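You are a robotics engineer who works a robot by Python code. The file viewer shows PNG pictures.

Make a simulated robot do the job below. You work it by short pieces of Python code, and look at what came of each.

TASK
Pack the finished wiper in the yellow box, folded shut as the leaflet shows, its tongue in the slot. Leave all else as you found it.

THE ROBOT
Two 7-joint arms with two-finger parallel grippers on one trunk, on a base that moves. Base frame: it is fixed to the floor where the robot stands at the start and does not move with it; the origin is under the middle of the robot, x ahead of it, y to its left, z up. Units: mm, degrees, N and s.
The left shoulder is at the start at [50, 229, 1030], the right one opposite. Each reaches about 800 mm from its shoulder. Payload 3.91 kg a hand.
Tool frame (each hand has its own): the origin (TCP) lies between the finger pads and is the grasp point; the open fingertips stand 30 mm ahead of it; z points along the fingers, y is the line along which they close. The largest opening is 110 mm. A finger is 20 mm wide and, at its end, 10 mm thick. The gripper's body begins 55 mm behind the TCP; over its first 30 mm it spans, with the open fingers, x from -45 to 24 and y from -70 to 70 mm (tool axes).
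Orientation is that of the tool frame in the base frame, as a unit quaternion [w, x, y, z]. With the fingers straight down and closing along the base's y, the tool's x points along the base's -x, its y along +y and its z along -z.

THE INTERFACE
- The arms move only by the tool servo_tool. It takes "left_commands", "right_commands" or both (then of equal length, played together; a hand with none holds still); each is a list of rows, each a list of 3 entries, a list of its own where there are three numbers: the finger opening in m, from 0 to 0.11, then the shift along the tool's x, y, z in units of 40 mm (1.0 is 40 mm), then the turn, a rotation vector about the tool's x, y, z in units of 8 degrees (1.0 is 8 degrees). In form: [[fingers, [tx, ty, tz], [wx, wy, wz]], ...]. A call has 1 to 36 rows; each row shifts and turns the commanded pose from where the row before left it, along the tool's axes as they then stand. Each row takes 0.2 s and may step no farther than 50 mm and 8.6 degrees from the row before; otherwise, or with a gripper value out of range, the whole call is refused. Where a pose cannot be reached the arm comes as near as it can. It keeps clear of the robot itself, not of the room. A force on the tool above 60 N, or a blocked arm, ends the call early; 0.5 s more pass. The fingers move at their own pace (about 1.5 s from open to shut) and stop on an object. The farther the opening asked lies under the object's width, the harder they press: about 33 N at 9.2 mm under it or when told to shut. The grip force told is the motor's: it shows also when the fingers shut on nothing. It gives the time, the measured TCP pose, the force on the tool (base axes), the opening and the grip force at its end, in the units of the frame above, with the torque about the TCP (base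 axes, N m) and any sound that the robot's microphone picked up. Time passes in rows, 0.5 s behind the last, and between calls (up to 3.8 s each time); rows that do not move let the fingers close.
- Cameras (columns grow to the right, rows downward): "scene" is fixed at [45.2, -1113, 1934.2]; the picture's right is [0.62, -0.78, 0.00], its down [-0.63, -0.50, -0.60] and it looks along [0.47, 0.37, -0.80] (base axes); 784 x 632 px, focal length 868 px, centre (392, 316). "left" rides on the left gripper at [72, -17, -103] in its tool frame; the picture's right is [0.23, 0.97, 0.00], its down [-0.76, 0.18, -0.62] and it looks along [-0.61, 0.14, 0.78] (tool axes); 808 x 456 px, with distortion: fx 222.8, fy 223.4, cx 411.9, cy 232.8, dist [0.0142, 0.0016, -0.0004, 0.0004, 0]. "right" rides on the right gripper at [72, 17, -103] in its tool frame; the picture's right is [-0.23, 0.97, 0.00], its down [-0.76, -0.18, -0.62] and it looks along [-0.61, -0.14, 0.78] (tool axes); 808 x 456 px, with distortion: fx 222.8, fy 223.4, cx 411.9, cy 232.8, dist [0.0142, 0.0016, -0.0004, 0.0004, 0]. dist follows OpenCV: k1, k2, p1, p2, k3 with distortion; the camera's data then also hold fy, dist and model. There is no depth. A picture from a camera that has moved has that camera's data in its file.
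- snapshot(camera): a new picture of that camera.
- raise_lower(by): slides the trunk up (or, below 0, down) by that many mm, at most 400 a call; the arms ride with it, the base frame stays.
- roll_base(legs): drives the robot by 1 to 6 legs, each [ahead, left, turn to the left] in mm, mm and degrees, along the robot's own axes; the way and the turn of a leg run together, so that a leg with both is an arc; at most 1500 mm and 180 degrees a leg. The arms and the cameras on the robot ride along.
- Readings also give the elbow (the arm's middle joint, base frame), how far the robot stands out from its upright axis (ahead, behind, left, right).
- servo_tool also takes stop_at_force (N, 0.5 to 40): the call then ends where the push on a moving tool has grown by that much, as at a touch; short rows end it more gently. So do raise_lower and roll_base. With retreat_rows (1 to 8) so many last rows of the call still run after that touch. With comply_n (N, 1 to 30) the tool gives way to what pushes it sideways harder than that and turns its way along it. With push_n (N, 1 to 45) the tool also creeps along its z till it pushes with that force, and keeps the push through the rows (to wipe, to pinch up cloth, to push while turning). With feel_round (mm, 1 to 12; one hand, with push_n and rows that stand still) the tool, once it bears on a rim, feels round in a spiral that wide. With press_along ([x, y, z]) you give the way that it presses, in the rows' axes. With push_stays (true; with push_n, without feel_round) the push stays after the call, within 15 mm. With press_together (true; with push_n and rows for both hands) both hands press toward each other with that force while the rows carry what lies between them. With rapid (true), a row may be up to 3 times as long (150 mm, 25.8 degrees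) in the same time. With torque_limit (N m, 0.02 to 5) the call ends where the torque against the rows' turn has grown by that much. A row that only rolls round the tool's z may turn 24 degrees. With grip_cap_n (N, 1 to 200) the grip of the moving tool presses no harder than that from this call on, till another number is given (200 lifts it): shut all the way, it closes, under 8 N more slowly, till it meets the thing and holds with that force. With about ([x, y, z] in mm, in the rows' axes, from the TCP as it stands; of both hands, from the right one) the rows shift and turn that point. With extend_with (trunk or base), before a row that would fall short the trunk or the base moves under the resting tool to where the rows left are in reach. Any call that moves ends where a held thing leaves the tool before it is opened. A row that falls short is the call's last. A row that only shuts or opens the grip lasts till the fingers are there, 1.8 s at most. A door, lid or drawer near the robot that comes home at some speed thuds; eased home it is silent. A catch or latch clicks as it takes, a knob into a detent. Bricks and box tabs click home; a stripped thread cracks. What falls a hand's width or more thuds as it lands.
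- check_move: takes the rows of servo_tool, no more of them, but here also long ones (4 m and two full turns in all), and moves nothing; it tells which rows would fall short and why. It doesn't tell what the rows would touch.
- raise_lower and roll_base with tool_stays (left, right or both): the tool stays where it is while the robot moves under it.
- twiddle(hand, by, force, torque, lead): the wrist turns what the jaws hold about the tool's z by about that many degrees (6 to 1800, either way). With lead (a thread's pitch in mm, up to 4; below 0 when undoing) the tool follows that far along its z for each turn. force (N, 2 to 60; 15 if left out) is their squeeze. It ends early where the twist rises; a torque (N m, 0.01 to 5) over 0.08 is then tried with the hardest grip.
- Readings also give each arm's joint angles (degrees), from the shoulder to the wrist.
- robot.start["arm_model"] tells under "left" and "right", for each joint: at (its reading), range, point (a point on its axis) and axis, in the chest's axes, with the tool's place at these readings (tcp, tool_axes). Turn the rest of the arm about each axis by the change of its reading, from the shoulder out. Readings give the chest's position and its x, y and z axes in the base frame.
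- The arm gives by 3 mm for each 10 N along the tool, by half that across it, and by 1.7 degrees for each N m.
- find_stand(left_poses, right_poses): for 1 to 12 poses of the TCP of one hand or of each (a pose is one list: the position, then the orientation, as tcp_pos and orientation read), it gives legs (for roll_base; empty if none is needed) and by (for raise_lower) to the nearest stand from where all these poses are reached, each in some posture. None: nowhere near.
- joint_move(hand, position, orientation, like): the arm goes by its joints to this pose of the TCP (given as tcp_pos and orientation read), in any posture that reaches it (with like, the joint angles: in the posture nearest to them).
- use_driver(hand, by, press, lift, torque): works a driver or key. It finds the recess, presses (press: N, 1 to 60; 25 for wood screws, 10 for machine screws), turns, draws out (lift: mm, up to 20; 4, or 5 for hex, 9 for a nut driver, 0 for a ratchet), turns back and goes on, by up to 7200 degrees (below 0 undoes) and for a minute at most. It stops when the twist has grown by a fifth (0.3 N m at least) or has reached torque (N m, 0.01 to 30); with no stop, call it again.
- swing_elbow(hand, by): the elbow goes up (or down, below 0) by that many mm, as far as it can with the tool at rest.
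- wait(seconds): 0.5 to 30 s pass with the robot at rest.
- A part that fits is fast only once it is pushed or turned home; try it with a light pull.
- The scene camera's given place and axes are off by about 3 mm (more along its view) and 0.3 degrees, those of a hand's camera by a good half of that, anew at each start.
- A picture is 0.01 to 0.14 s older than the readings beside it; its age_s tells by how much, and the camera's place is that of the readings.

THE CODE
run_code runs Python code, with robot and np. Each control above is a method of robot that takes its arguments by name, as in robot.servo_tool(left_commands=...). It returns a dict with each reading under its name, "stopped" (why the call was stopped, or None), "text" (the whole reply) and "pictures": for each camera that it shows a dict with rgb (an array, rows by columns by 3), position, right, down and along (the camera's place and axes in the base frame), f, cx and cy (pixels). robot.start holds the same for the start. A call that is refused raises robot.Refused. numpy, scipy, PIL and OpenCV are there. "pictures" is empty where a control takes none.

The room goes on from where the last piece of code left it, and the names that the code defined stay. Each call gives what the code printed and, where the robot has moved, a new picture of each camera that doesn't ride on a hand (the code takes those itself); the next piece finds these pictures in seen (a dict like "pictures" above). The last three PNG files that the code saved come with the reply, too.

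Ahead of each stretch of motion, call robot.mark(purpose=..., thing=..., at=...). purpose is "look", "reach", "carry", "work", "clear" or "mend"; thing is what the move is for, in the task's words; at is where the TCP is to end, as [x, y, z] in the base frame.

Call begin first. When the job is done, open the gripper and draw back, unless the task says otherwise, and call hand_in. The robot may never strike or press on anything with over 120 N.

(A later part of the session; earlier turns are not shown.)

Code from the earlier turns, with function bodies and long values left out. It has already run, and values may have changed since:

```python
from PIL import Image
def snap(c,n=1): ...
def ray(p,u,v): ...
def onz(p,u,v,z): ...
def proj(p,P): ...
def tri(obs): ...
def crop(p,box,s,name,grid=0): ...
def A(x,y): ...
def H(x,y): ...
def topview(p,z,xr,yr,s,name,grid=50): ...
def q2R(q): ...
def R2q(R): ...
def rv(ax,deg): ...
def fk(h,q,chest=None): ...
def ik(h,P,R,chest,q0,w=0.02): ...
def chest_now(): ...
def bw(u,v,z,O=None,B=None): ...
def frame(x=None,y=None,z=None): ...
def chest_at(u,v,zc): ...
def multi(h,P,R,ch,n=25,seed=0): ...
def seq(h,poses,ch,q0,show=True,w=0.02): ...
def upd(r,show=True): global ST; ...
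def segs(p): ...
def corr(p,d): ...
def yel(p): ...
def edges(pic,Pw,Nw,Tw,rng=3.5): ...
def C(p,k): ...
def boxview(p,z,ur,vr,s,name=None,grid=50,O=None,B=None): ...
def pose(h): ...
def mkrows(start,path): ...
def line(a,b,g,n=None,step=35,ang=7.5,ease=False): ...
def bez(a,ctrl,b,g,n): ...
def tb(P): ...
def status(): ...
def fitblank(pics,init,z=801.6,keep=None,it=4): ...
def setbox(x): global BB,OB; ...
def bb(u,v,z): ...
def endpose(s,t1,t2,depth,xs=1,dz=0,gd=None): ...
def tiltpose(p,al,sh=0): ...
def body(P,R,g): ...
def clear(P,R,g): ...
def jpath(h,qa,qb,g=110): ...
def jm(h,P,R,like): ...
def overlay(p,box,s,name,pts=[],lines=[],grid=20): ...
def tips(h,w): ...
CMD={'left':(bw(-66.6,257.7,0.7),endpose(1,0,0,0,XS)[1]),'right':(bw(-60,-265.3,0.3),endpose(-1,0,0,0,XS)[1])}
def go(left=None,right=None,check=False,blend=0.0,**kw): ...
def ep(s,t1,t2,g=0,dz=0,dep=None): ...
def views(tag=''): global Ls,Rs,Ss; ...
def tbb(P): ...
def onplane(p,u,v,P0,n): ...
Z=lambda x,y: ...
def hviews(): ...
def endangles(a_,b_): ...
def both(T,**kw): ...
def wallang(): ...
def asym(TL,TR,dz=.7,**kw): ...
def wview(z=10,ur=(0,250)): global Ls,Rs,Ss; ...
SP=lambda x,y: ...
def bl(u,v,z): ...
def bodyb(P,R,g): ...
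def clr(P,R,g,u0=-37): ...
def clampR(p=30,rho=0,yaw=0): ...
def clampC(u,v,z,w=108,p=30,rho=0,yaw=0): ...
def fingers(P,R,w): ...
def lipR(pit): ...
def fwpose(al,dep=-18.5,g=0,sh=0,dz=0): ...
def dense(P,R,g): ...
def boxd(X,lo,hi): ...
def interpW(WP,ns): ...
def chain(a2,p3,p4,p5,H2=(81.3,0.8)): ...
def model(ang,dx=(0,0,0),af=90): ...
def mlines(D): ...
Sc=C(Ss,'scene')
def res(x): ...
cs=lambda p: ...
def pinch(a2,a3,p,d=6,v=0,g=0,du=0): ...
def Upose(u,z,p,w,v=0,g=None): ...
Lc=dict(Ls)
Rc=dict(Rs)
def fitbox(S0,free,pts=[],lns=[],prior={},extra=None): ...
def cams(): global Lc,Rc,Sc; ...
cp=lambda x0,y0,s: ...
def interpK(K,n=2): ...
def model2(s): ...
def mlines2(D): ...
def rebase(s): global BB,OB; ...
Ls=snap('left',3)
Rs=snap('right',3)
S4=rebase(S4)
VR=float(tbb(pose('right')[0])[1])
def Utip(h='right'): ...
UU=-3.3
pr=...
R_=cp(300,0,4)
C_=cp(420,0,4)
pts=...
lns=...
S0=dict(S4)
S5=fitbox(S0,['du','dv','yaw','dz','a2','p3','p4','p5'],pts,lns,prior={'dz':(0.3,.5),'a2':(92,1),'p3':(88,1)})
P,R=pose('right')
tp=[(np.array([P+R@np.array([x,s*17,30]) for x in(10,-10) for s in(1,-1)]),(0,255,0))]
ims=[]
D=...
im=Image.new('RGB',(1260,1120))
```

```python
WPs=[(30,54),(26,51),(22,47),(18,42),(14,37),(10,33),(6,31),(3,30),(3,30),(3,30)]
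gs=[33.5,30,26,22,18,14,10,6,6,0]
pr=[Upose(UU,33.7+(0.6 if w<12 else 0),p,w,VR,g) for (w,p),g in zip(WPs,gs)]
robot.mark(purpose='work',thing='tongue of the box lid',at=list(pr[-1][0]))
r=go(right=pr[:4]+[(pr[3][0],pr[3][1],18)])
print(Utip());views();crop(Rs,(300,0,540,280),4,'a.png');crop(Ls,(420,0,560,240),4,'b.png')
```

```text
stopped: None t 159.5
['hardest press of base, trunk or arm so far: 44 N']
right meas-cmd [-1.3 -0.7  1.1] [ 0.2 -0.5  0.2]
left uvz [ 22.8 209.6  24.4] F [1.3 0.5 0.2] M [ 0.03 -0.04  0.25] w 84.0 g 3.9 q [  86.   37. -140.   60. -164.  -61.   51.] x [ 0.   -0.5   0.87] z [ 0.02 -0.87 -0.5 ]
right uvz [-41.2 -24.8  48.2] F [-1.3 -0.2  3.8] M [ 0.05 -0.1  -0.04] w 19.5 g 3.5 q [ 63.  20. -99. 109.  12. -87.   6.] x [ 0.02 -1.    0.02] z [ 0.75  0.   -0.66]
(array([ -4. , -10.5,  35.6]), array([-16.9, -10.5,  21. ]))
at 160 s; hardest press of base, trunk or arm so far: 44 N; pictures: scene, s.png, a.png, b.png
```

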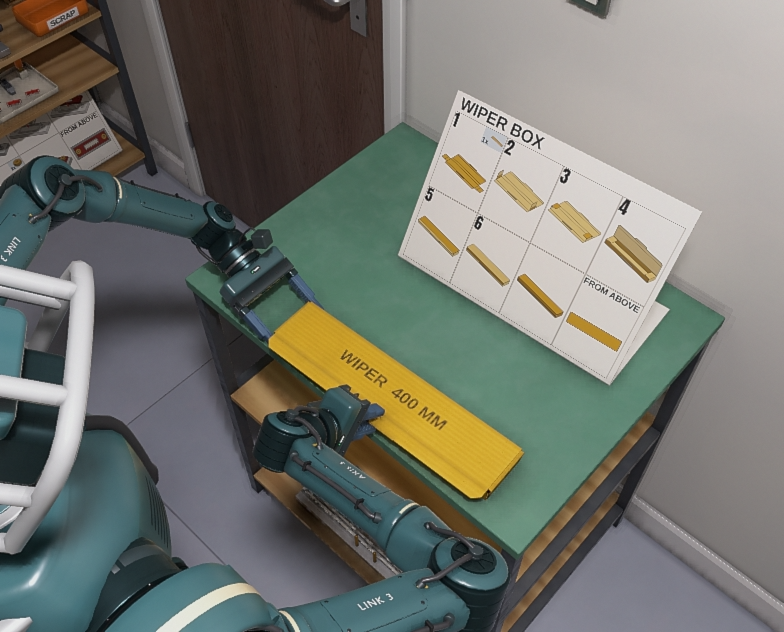

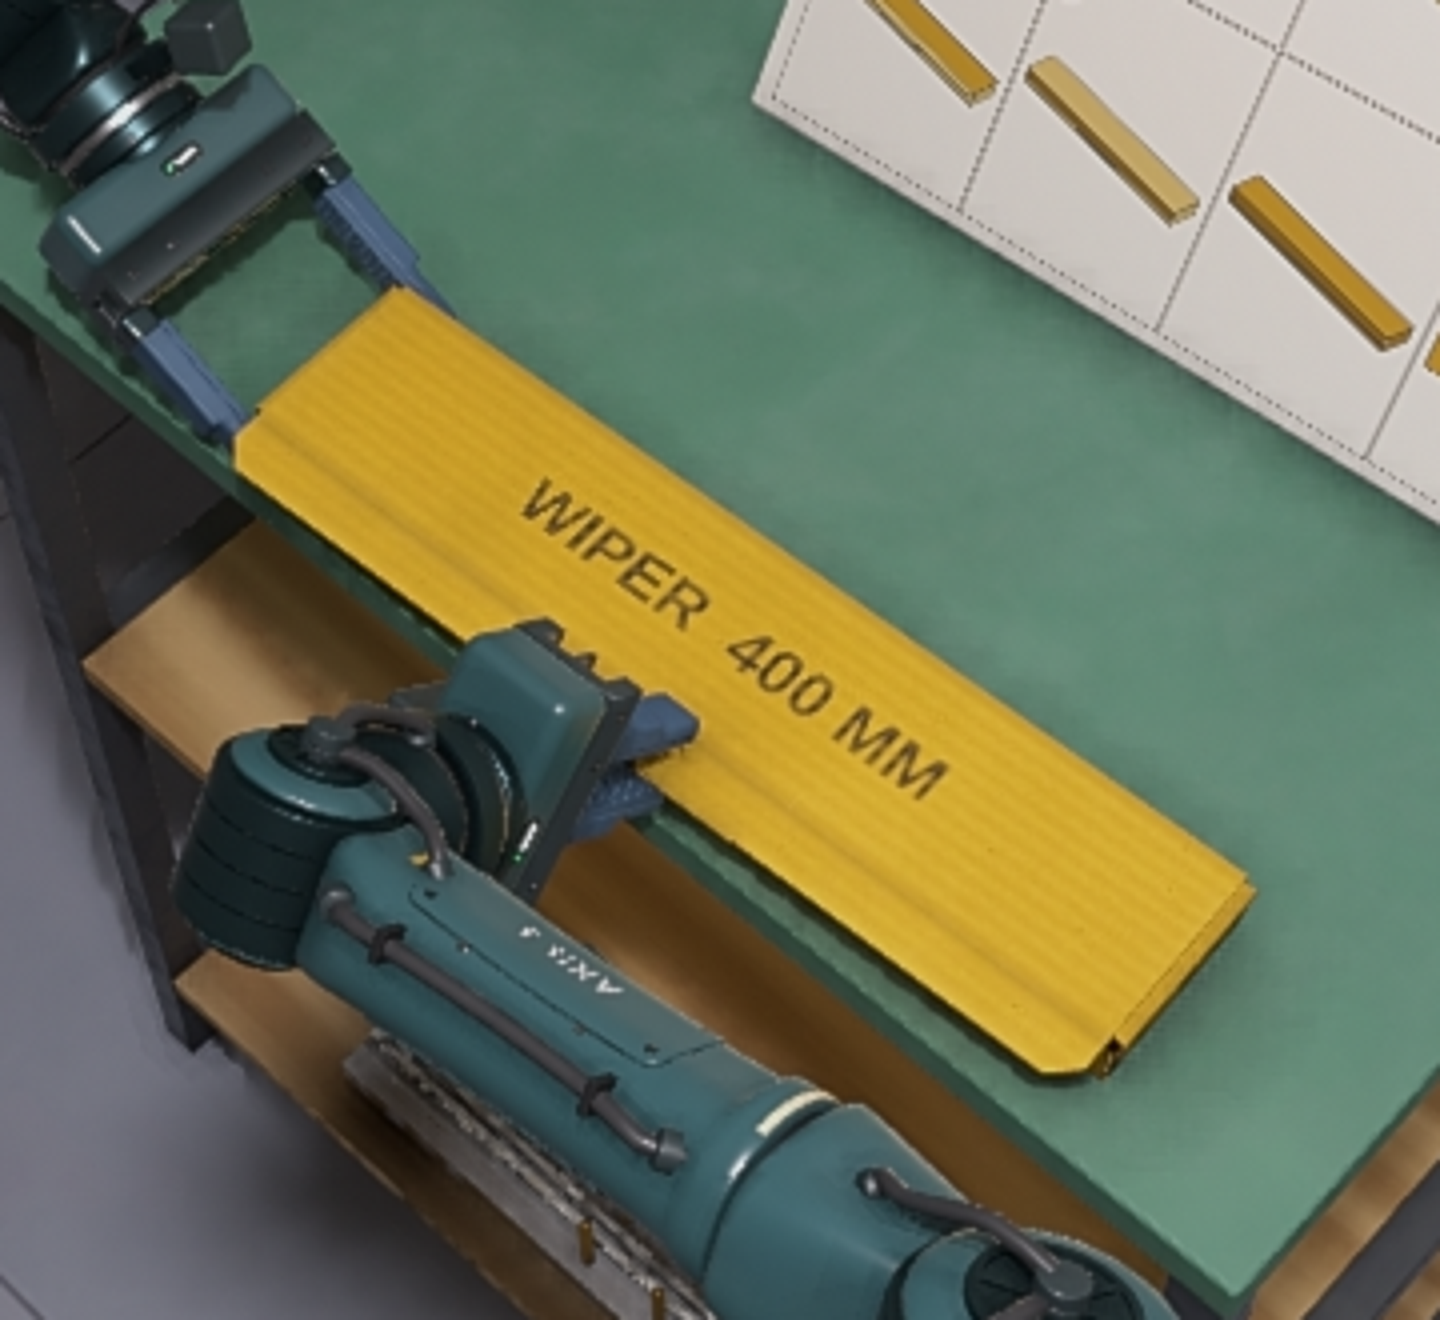

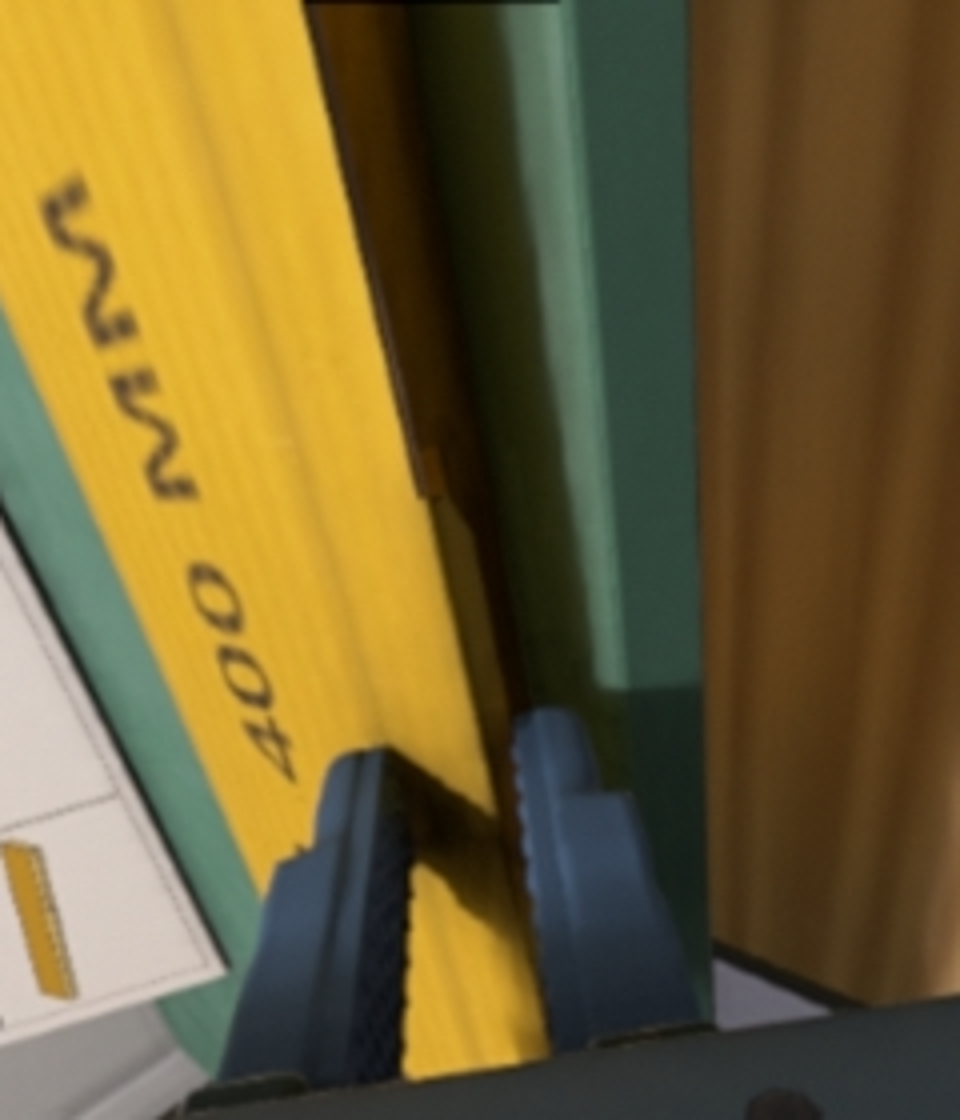

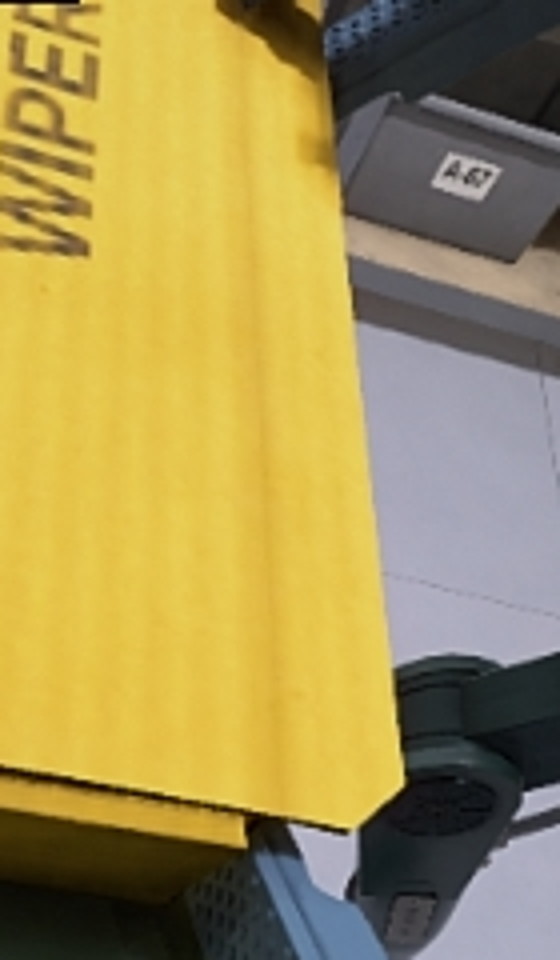

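```python
UU=-2.8
WPs=[(15,38),(11,34),(7,31),(4,30),(3,30),(3,30)]
gs=[18,14,10,6,6,0]
pr=[Upose(UU,34.0+(0.6 if w<12 else 0),p,w,VR,g) for (w,p),g in zip(WPs,gs)]
robot.mark(purpose='work',thing='tongue of the box lid',at=list(pr[-1][0]))
r=go(right=pr)
print(Utip());views();crop(Rs,(300,0,540,280),4,'a.png');crop(Ls,(420,0,560,240),4,'b.png')
```

```text
stopped: None t 165.8
['hardest press of base, trunk or arm so far: 44 N']
right meas-cmd [-0.4 -1.5 -0.8] [ 0.1 -0.4  0.4]
left uvz [ 22.8 209.5  24.4] F [2.2 0.5 0.4] M [ 0.04 -0.04  0.31] w 84.4 g 4.4 q [  86.   37. -140.   60. -164.  -61.   51.] x [ 0.01 -0.5   0.87] z [ 0.02 -0.87 -0.5 ]
right uvz [-38.2 -25.6  47.5] F [-1.4 -0.5  2.1] M [ 0.02 -0.11  0.08] w 8.5 g 7.8 q [  61.   20. -104.  109.   -4.  -89.   12.] x [ 0.02 -1.    0.01] z [ 0.87  0.01 -0.49]
(array([ -1.8, -11.3,  36.4]), array([ -6. , -11.3,  29. ]))
at 166 s; hardest press of base, trunk or arm so far: 44 N; pictures: scene, s.png, a.png, b.png
```

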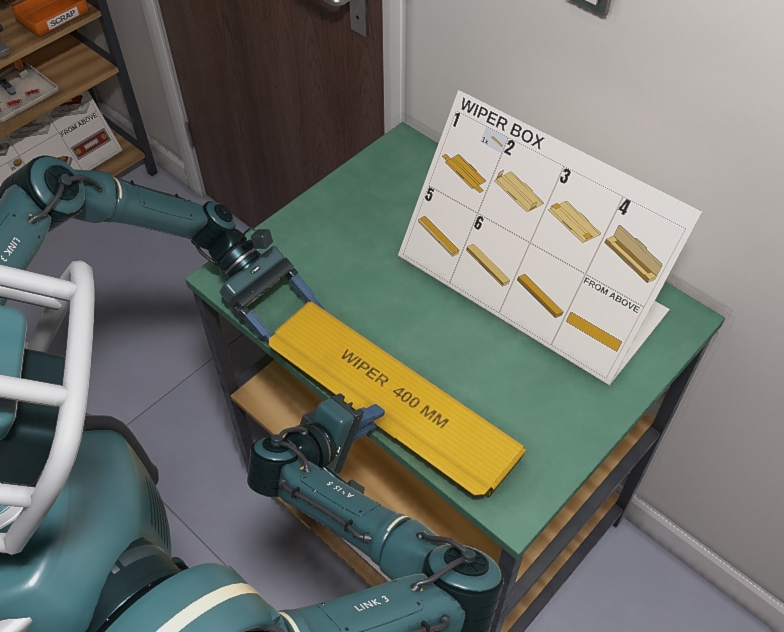

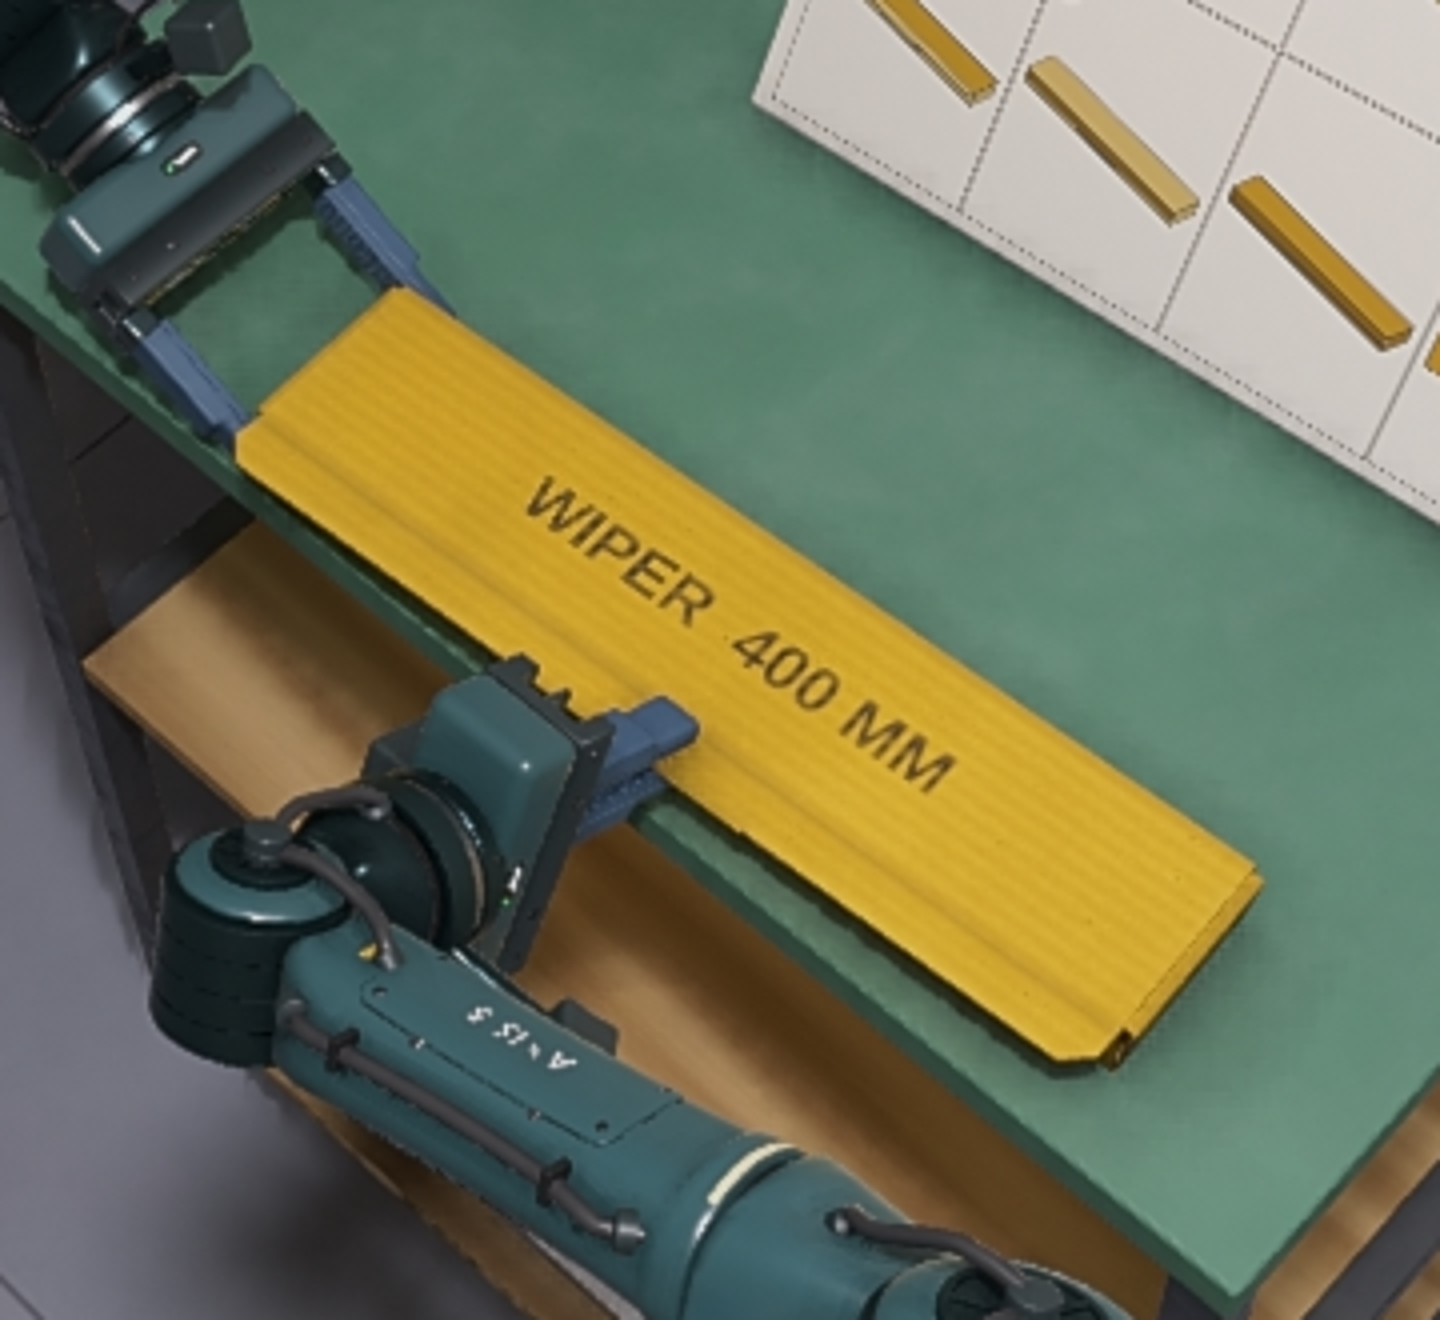

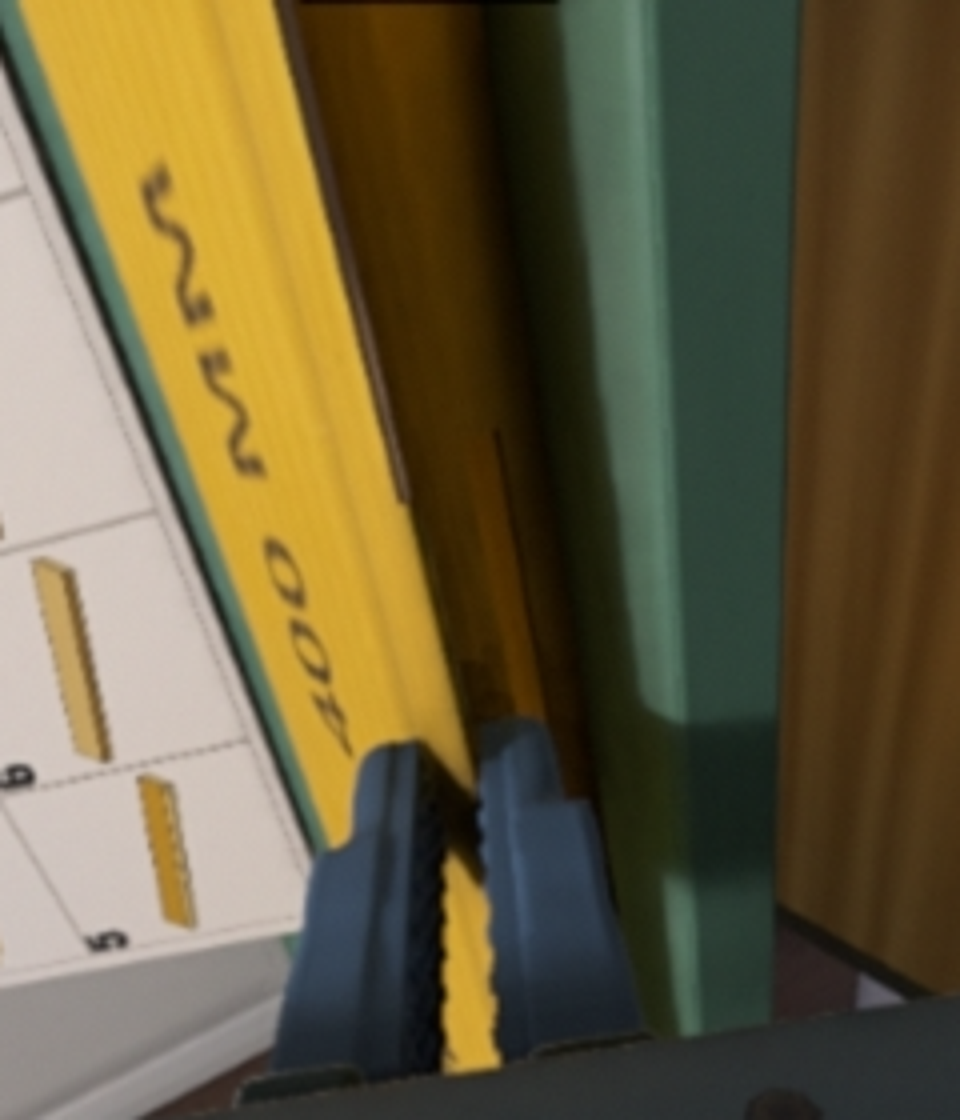

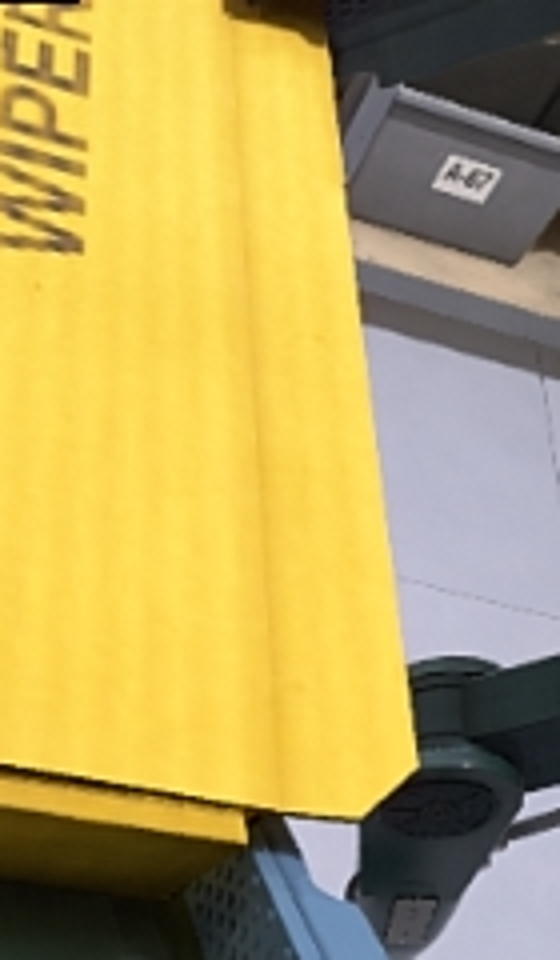

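```python
print(r['text'])
r=upd(robot.wait(seconds=0.5),False);status();print(Utip())
views();crop(Rs,(300,0,540,280),4,'a.png');crop(Ls,(420,0,560,240),4,'b.png')
```

```text
time_s: 165.8
left_tcp_pos: [595.5, -456.1, 824.4]
left_orientation: [-0.364, -0.59, 0.634, -0.343]
left_ft_force: [2.2, 0.3, 0.4]
left_moment: [0.04, -0.04, 0.31]
left_width: 84.4
left_grasp_force: 4.4
left_joint angles: [85.8, 36.7, -140.2, 59.6, -164.0, -60.7, 51.1]
left_elbow: [390.6, -246.7, 1127.1]
right_tcp_pos: [514.1, -684.9, 847.5]
right_orientation: [0.339, -0.593, 0.628, -0.372]
right_ft_force: [-1.4, -0.4, 2.1]
right_moment: [0.01, -0.11, 0.08]
right_width: 8.5
right_grasp_force: 7.8
right_joint angles: [61.2, 19.8, -103.9, 108.7, -4.0, -88.7, 11.9]
right_elbow: [334.7, -964.5, 1015.3]
right joints allow a turn about the tool's z of: [210.0, -230.0]
trunk travel left (down, up): [-381.0, 122.0]
robot x, y, heading: [57.1, -621.4, -4.7]
stands out: [580.0, 295.0, 476.0, 374.0]
chest position: [54.2, -623.3, 1160.4]
chest axes: [[0.9965, -0.0838, 0.0002], [0.0838, 0.9965, 0.0], [-0.0002, 0.0001, 1.0]]
hardest press of base, trunk or arm so far: 44 N
left uvz [ 22.8 209.5  24.4] F [2.5 0.9 0. ] M [-0.02 -0.03  0.29] w 84.4 g 4.6 q [  86.   37. -140.   60. -164.  -61.   51.] x [ 0.01 -0.5   0.87] z [ 0.02 -0.87 -0.5 ]
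right uvz [-38.2 -25.6  47.5] F [-1.9  0.   2.7] M [ 0.01 -0.1   0.03] w 8.5 g 7.5 q [  61.   20. -104.  109.   -4.  -89.   12.] x [ 0.02 -1.    0.01] z [ 0.87  0.01 -0.49]
(array([ -1.8, -11.3,  36.4]), array([ -6. , -11.3,  29. ]))
at 166 s; hardest press of base, trunk or arm so far: 44 N; pictures: scene, s.png, a.png, b.png
```

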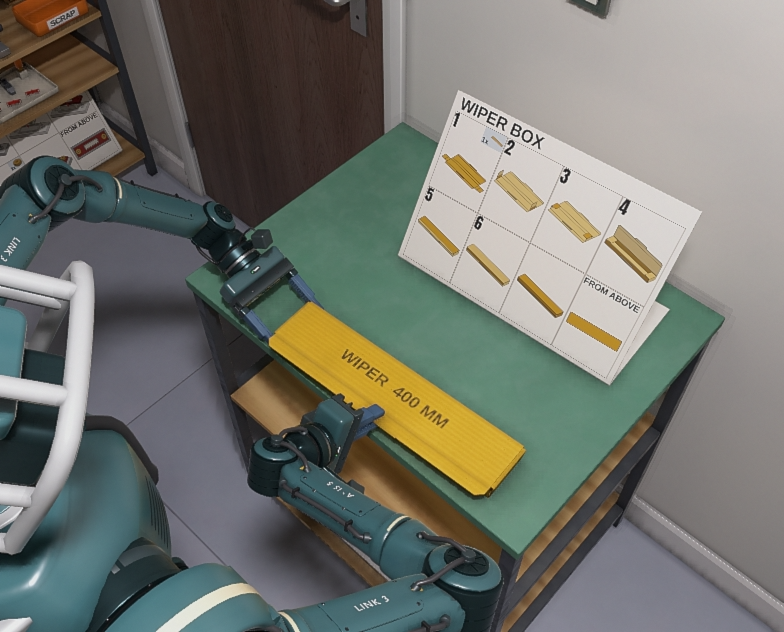

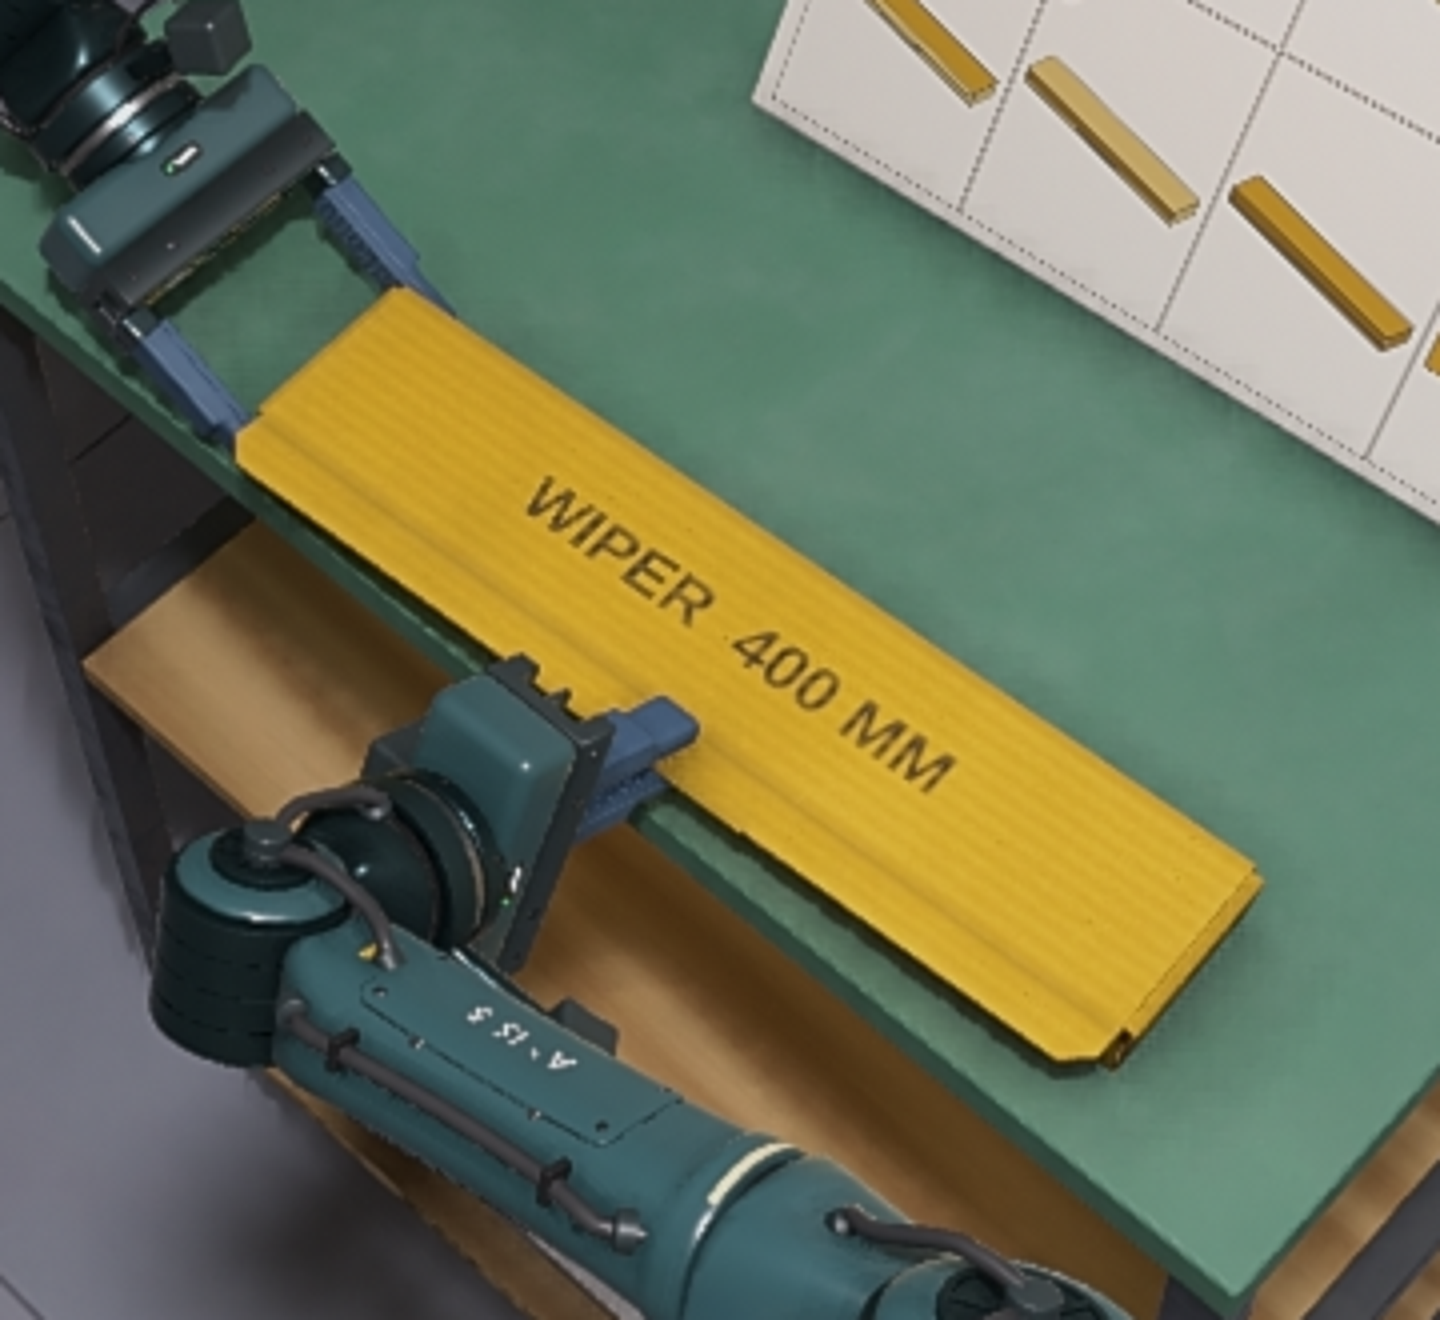

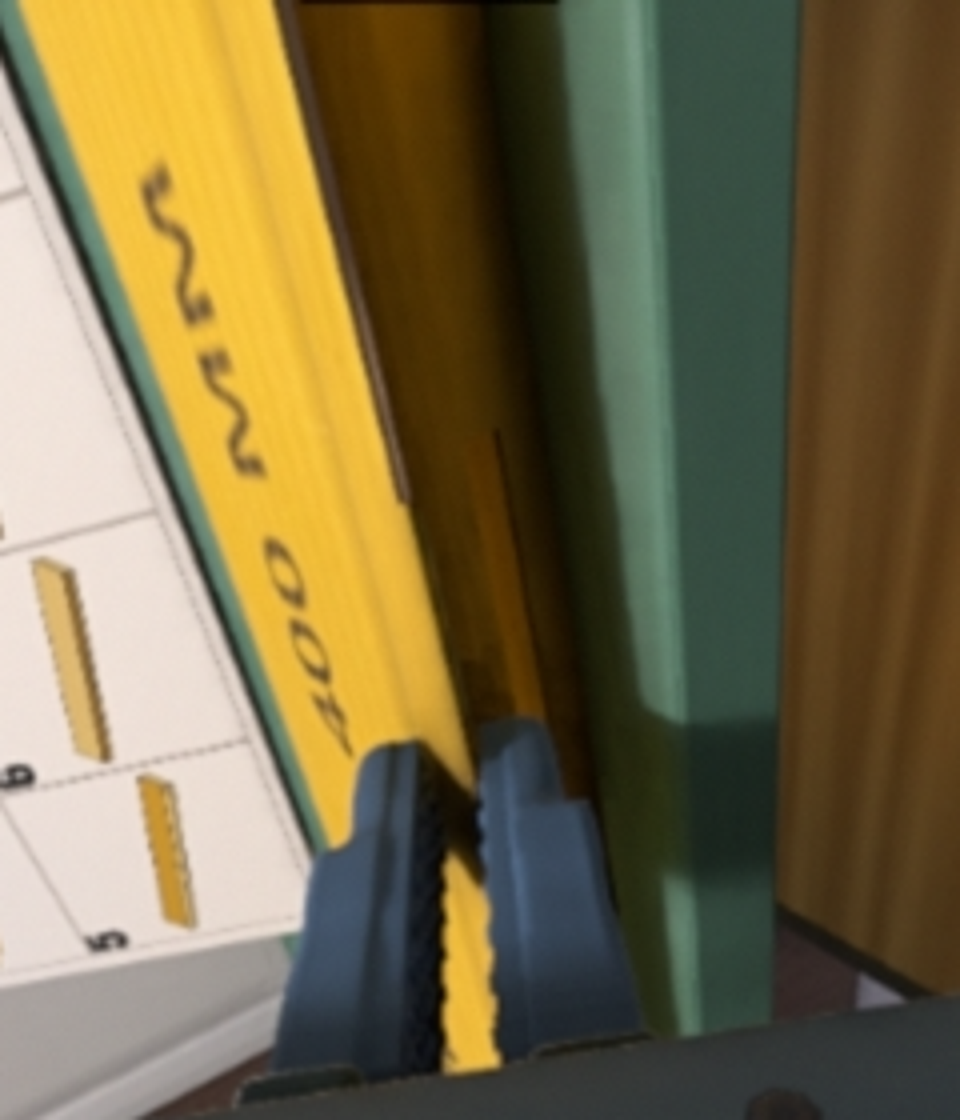

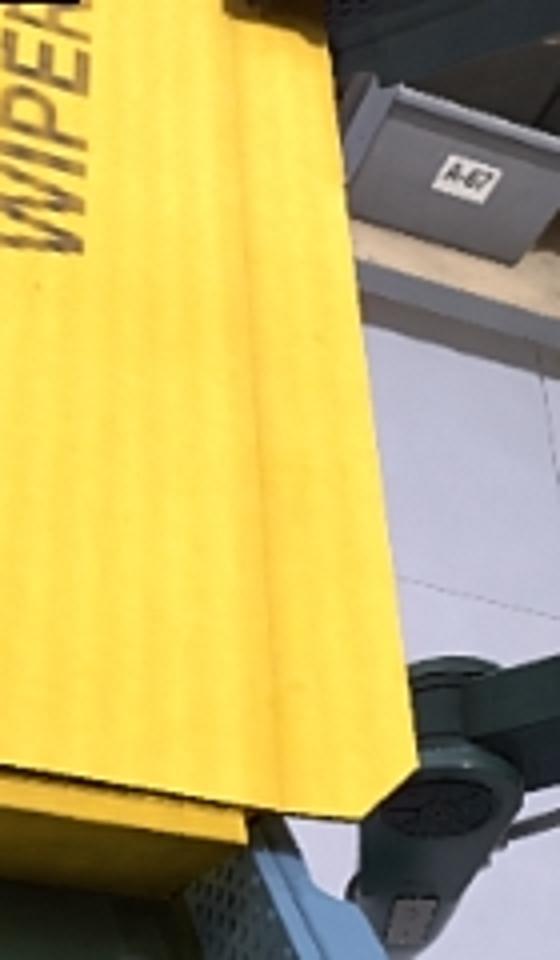

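```python
print(mkrows(CMD['right'],[pr[-1]]))
a=Upose(-2.8,36.0,30,3,VR,0)
robot.mark(purpose='work',thing='tongue of the box lid',at=list(a[0]))
r=go(right=[(a[0],a[1],0),(a[0],a[1],0)],grip_cap_n=200)
print(Utip());views();crop(Rs,(300,0,540,280),4,'a.png');crop(Ls,(420,0,560,240),4,'b.png')
```

```text
[[0.0, [0.0, 0.0, 0.0], [0.0, 0.0, 0.0]]]
stopped: None t 166.8
['hardest press of base, trunk or arm so far: 44 N']
right meas-cmd [-1.8 -2.2 -2.1] [-0.  -0.3  0.3]
left uvz [ 22.5 210.1  24.7] F [1.3 0.7 0.5] M [ 0.02 -0.06  0.3 ] w 84.4 g 4.5 q [  86.   37. -140.   60. -164.  -61.   51.] x [ 0.   -0.5   0.87] z [ 0.02 -0.87 -0.5 ]
right uvz [-39.6 -26.3  47.6] F [-2.2 -2.1  1.8] M [-0.03 -0.1   0.09] w 8.0 g 7.1 q [  61.   20. -104.  109.   -4.  -89.   12.] x [ 0.02 -1.    0.02] z [ 0.87  0.01 -0.5 ]
(array([ -3.4, -12. ,  36.2]), array([ -7.4, -12. ,  29.3]))
at 167 s; hardest press of base, trunk or arm so far: 44 N; pictures: scene, s.png, a.png, b.png
```

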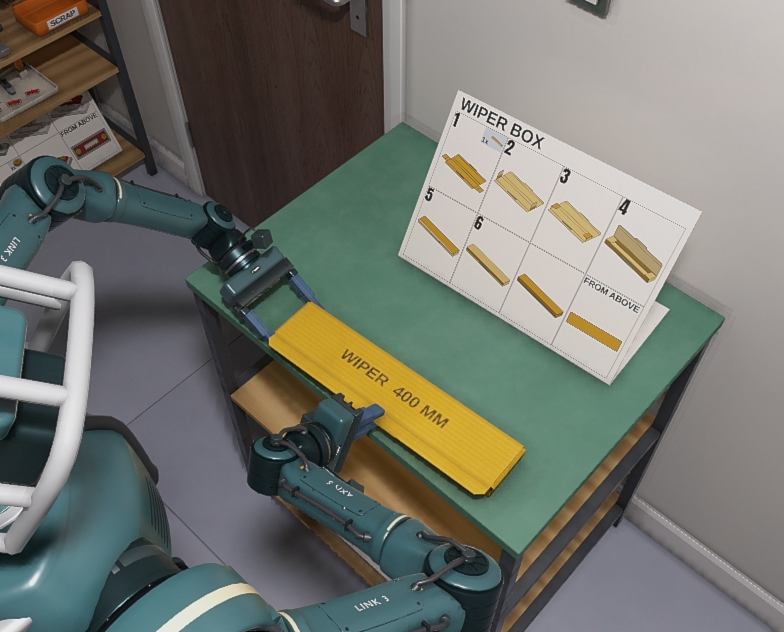

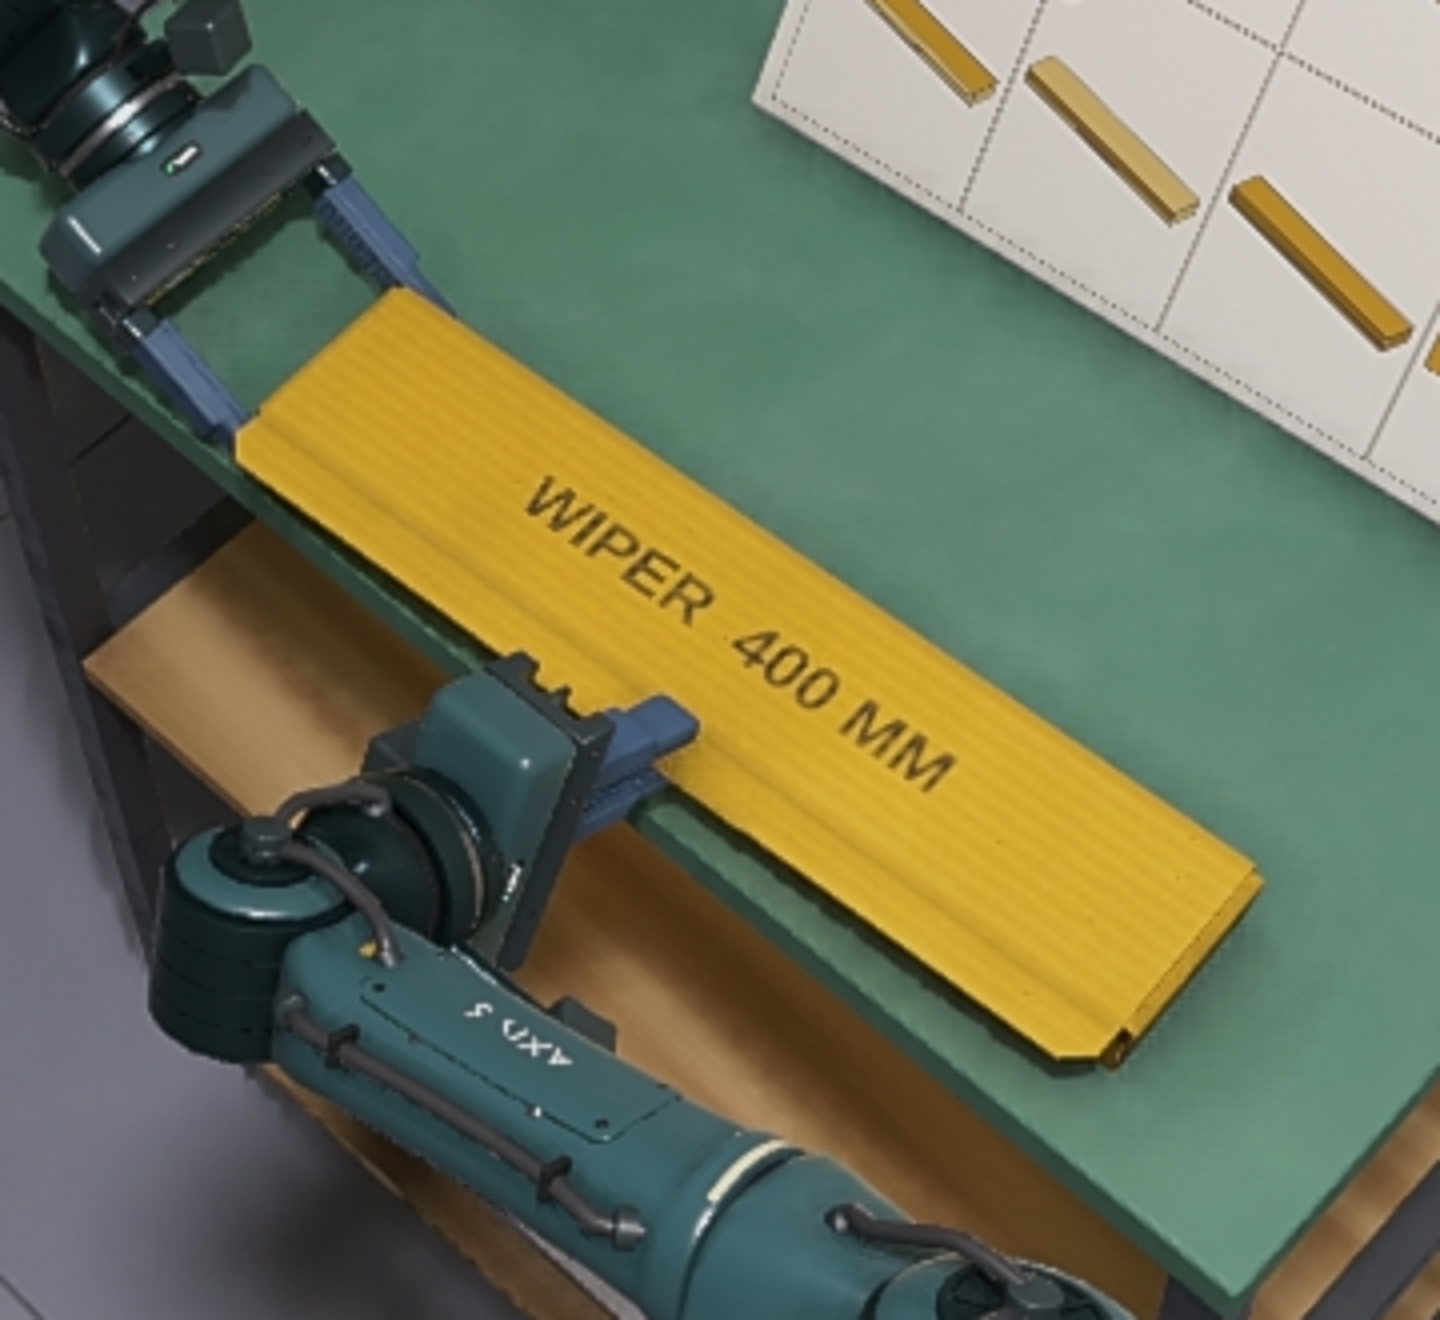

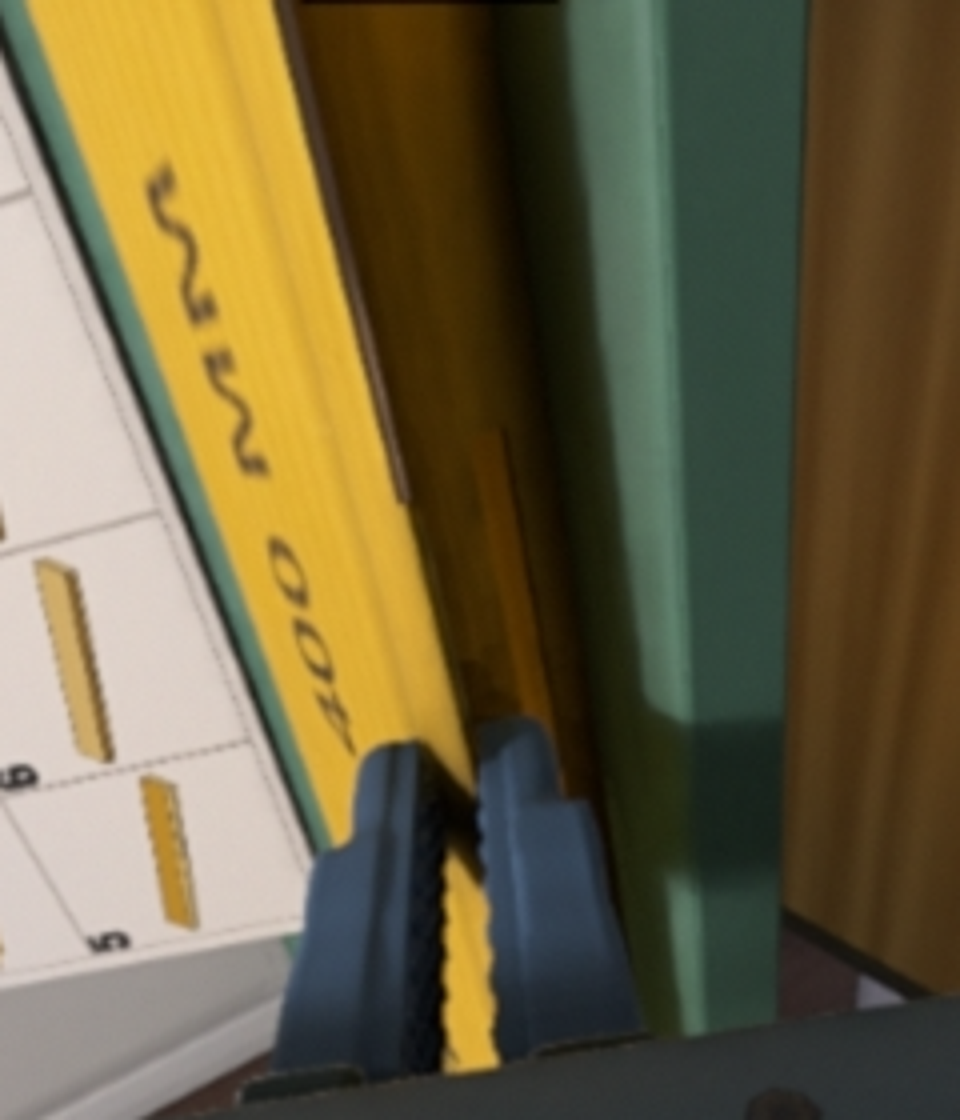

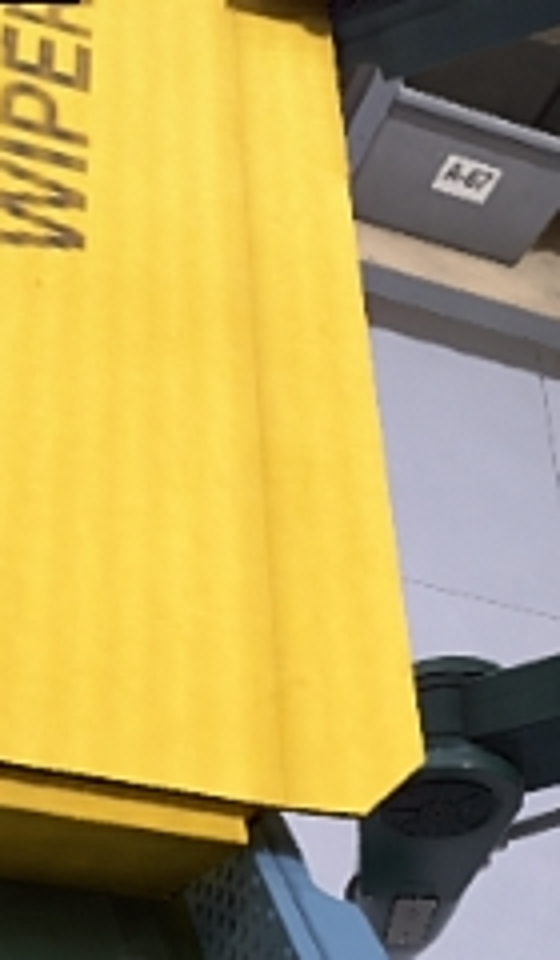

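```python
pr=[Upose(-1.5,36.5,30,8,VR,14),Upose(-1.5,36.5,30,14,VR,21),Upose(-1.5,36.5,30,21,VR,28),Upose(-1.5,36.5,30,28,VR,28)]
robot.mark(purpose='clear',thing='tongue of the box lid',at=list(pr[-1][0]))
r=go(right=pr)
print(Utip());views();Rs=snap('right',3);Ls=snap('left',3);crop(Rs,(340,0,520,280),5,'a.png');crop(Ls,(420,0,560,240),4,'b.png')
```

```text
stopped: None t 168.0
['hardest press of base, trunk or arm so far: 44 N']
right meas-cmd [ 0.6 -0.1  0.1] [-0.2 -0.2  0.1]
left uvz [ 22.7 209.1  25.7] F [ 0.  -0.3  0.2] M [ 0.02 -0.07  0.1 ] w 84.0 g 4.1 q [  86.   37. -140.   60. -164.  -61.   51.] x [ 0.   -0.5   0.87] z [ 0.02 -0.87 -0.5 ]
right uvz [-42.2 -24.4  39.5] F [0.5 0.  1.6] M [ 0.03 -0.08  0.  ] w 27.9 g 1.4 q [  60.   19. -104.  108.   -5.  -89.   12.] x [ 0.02 -1.    0.02] z [ 0.87  0.   -0.5 ]
(array([ -1. , -10.1,  36.7]), array([-14.9, -10.2,  12.5]))
at 168 s; hardest press of base, trunk or arm so far: 44 N; pictures: scene, s.png, a.png, b.png
```

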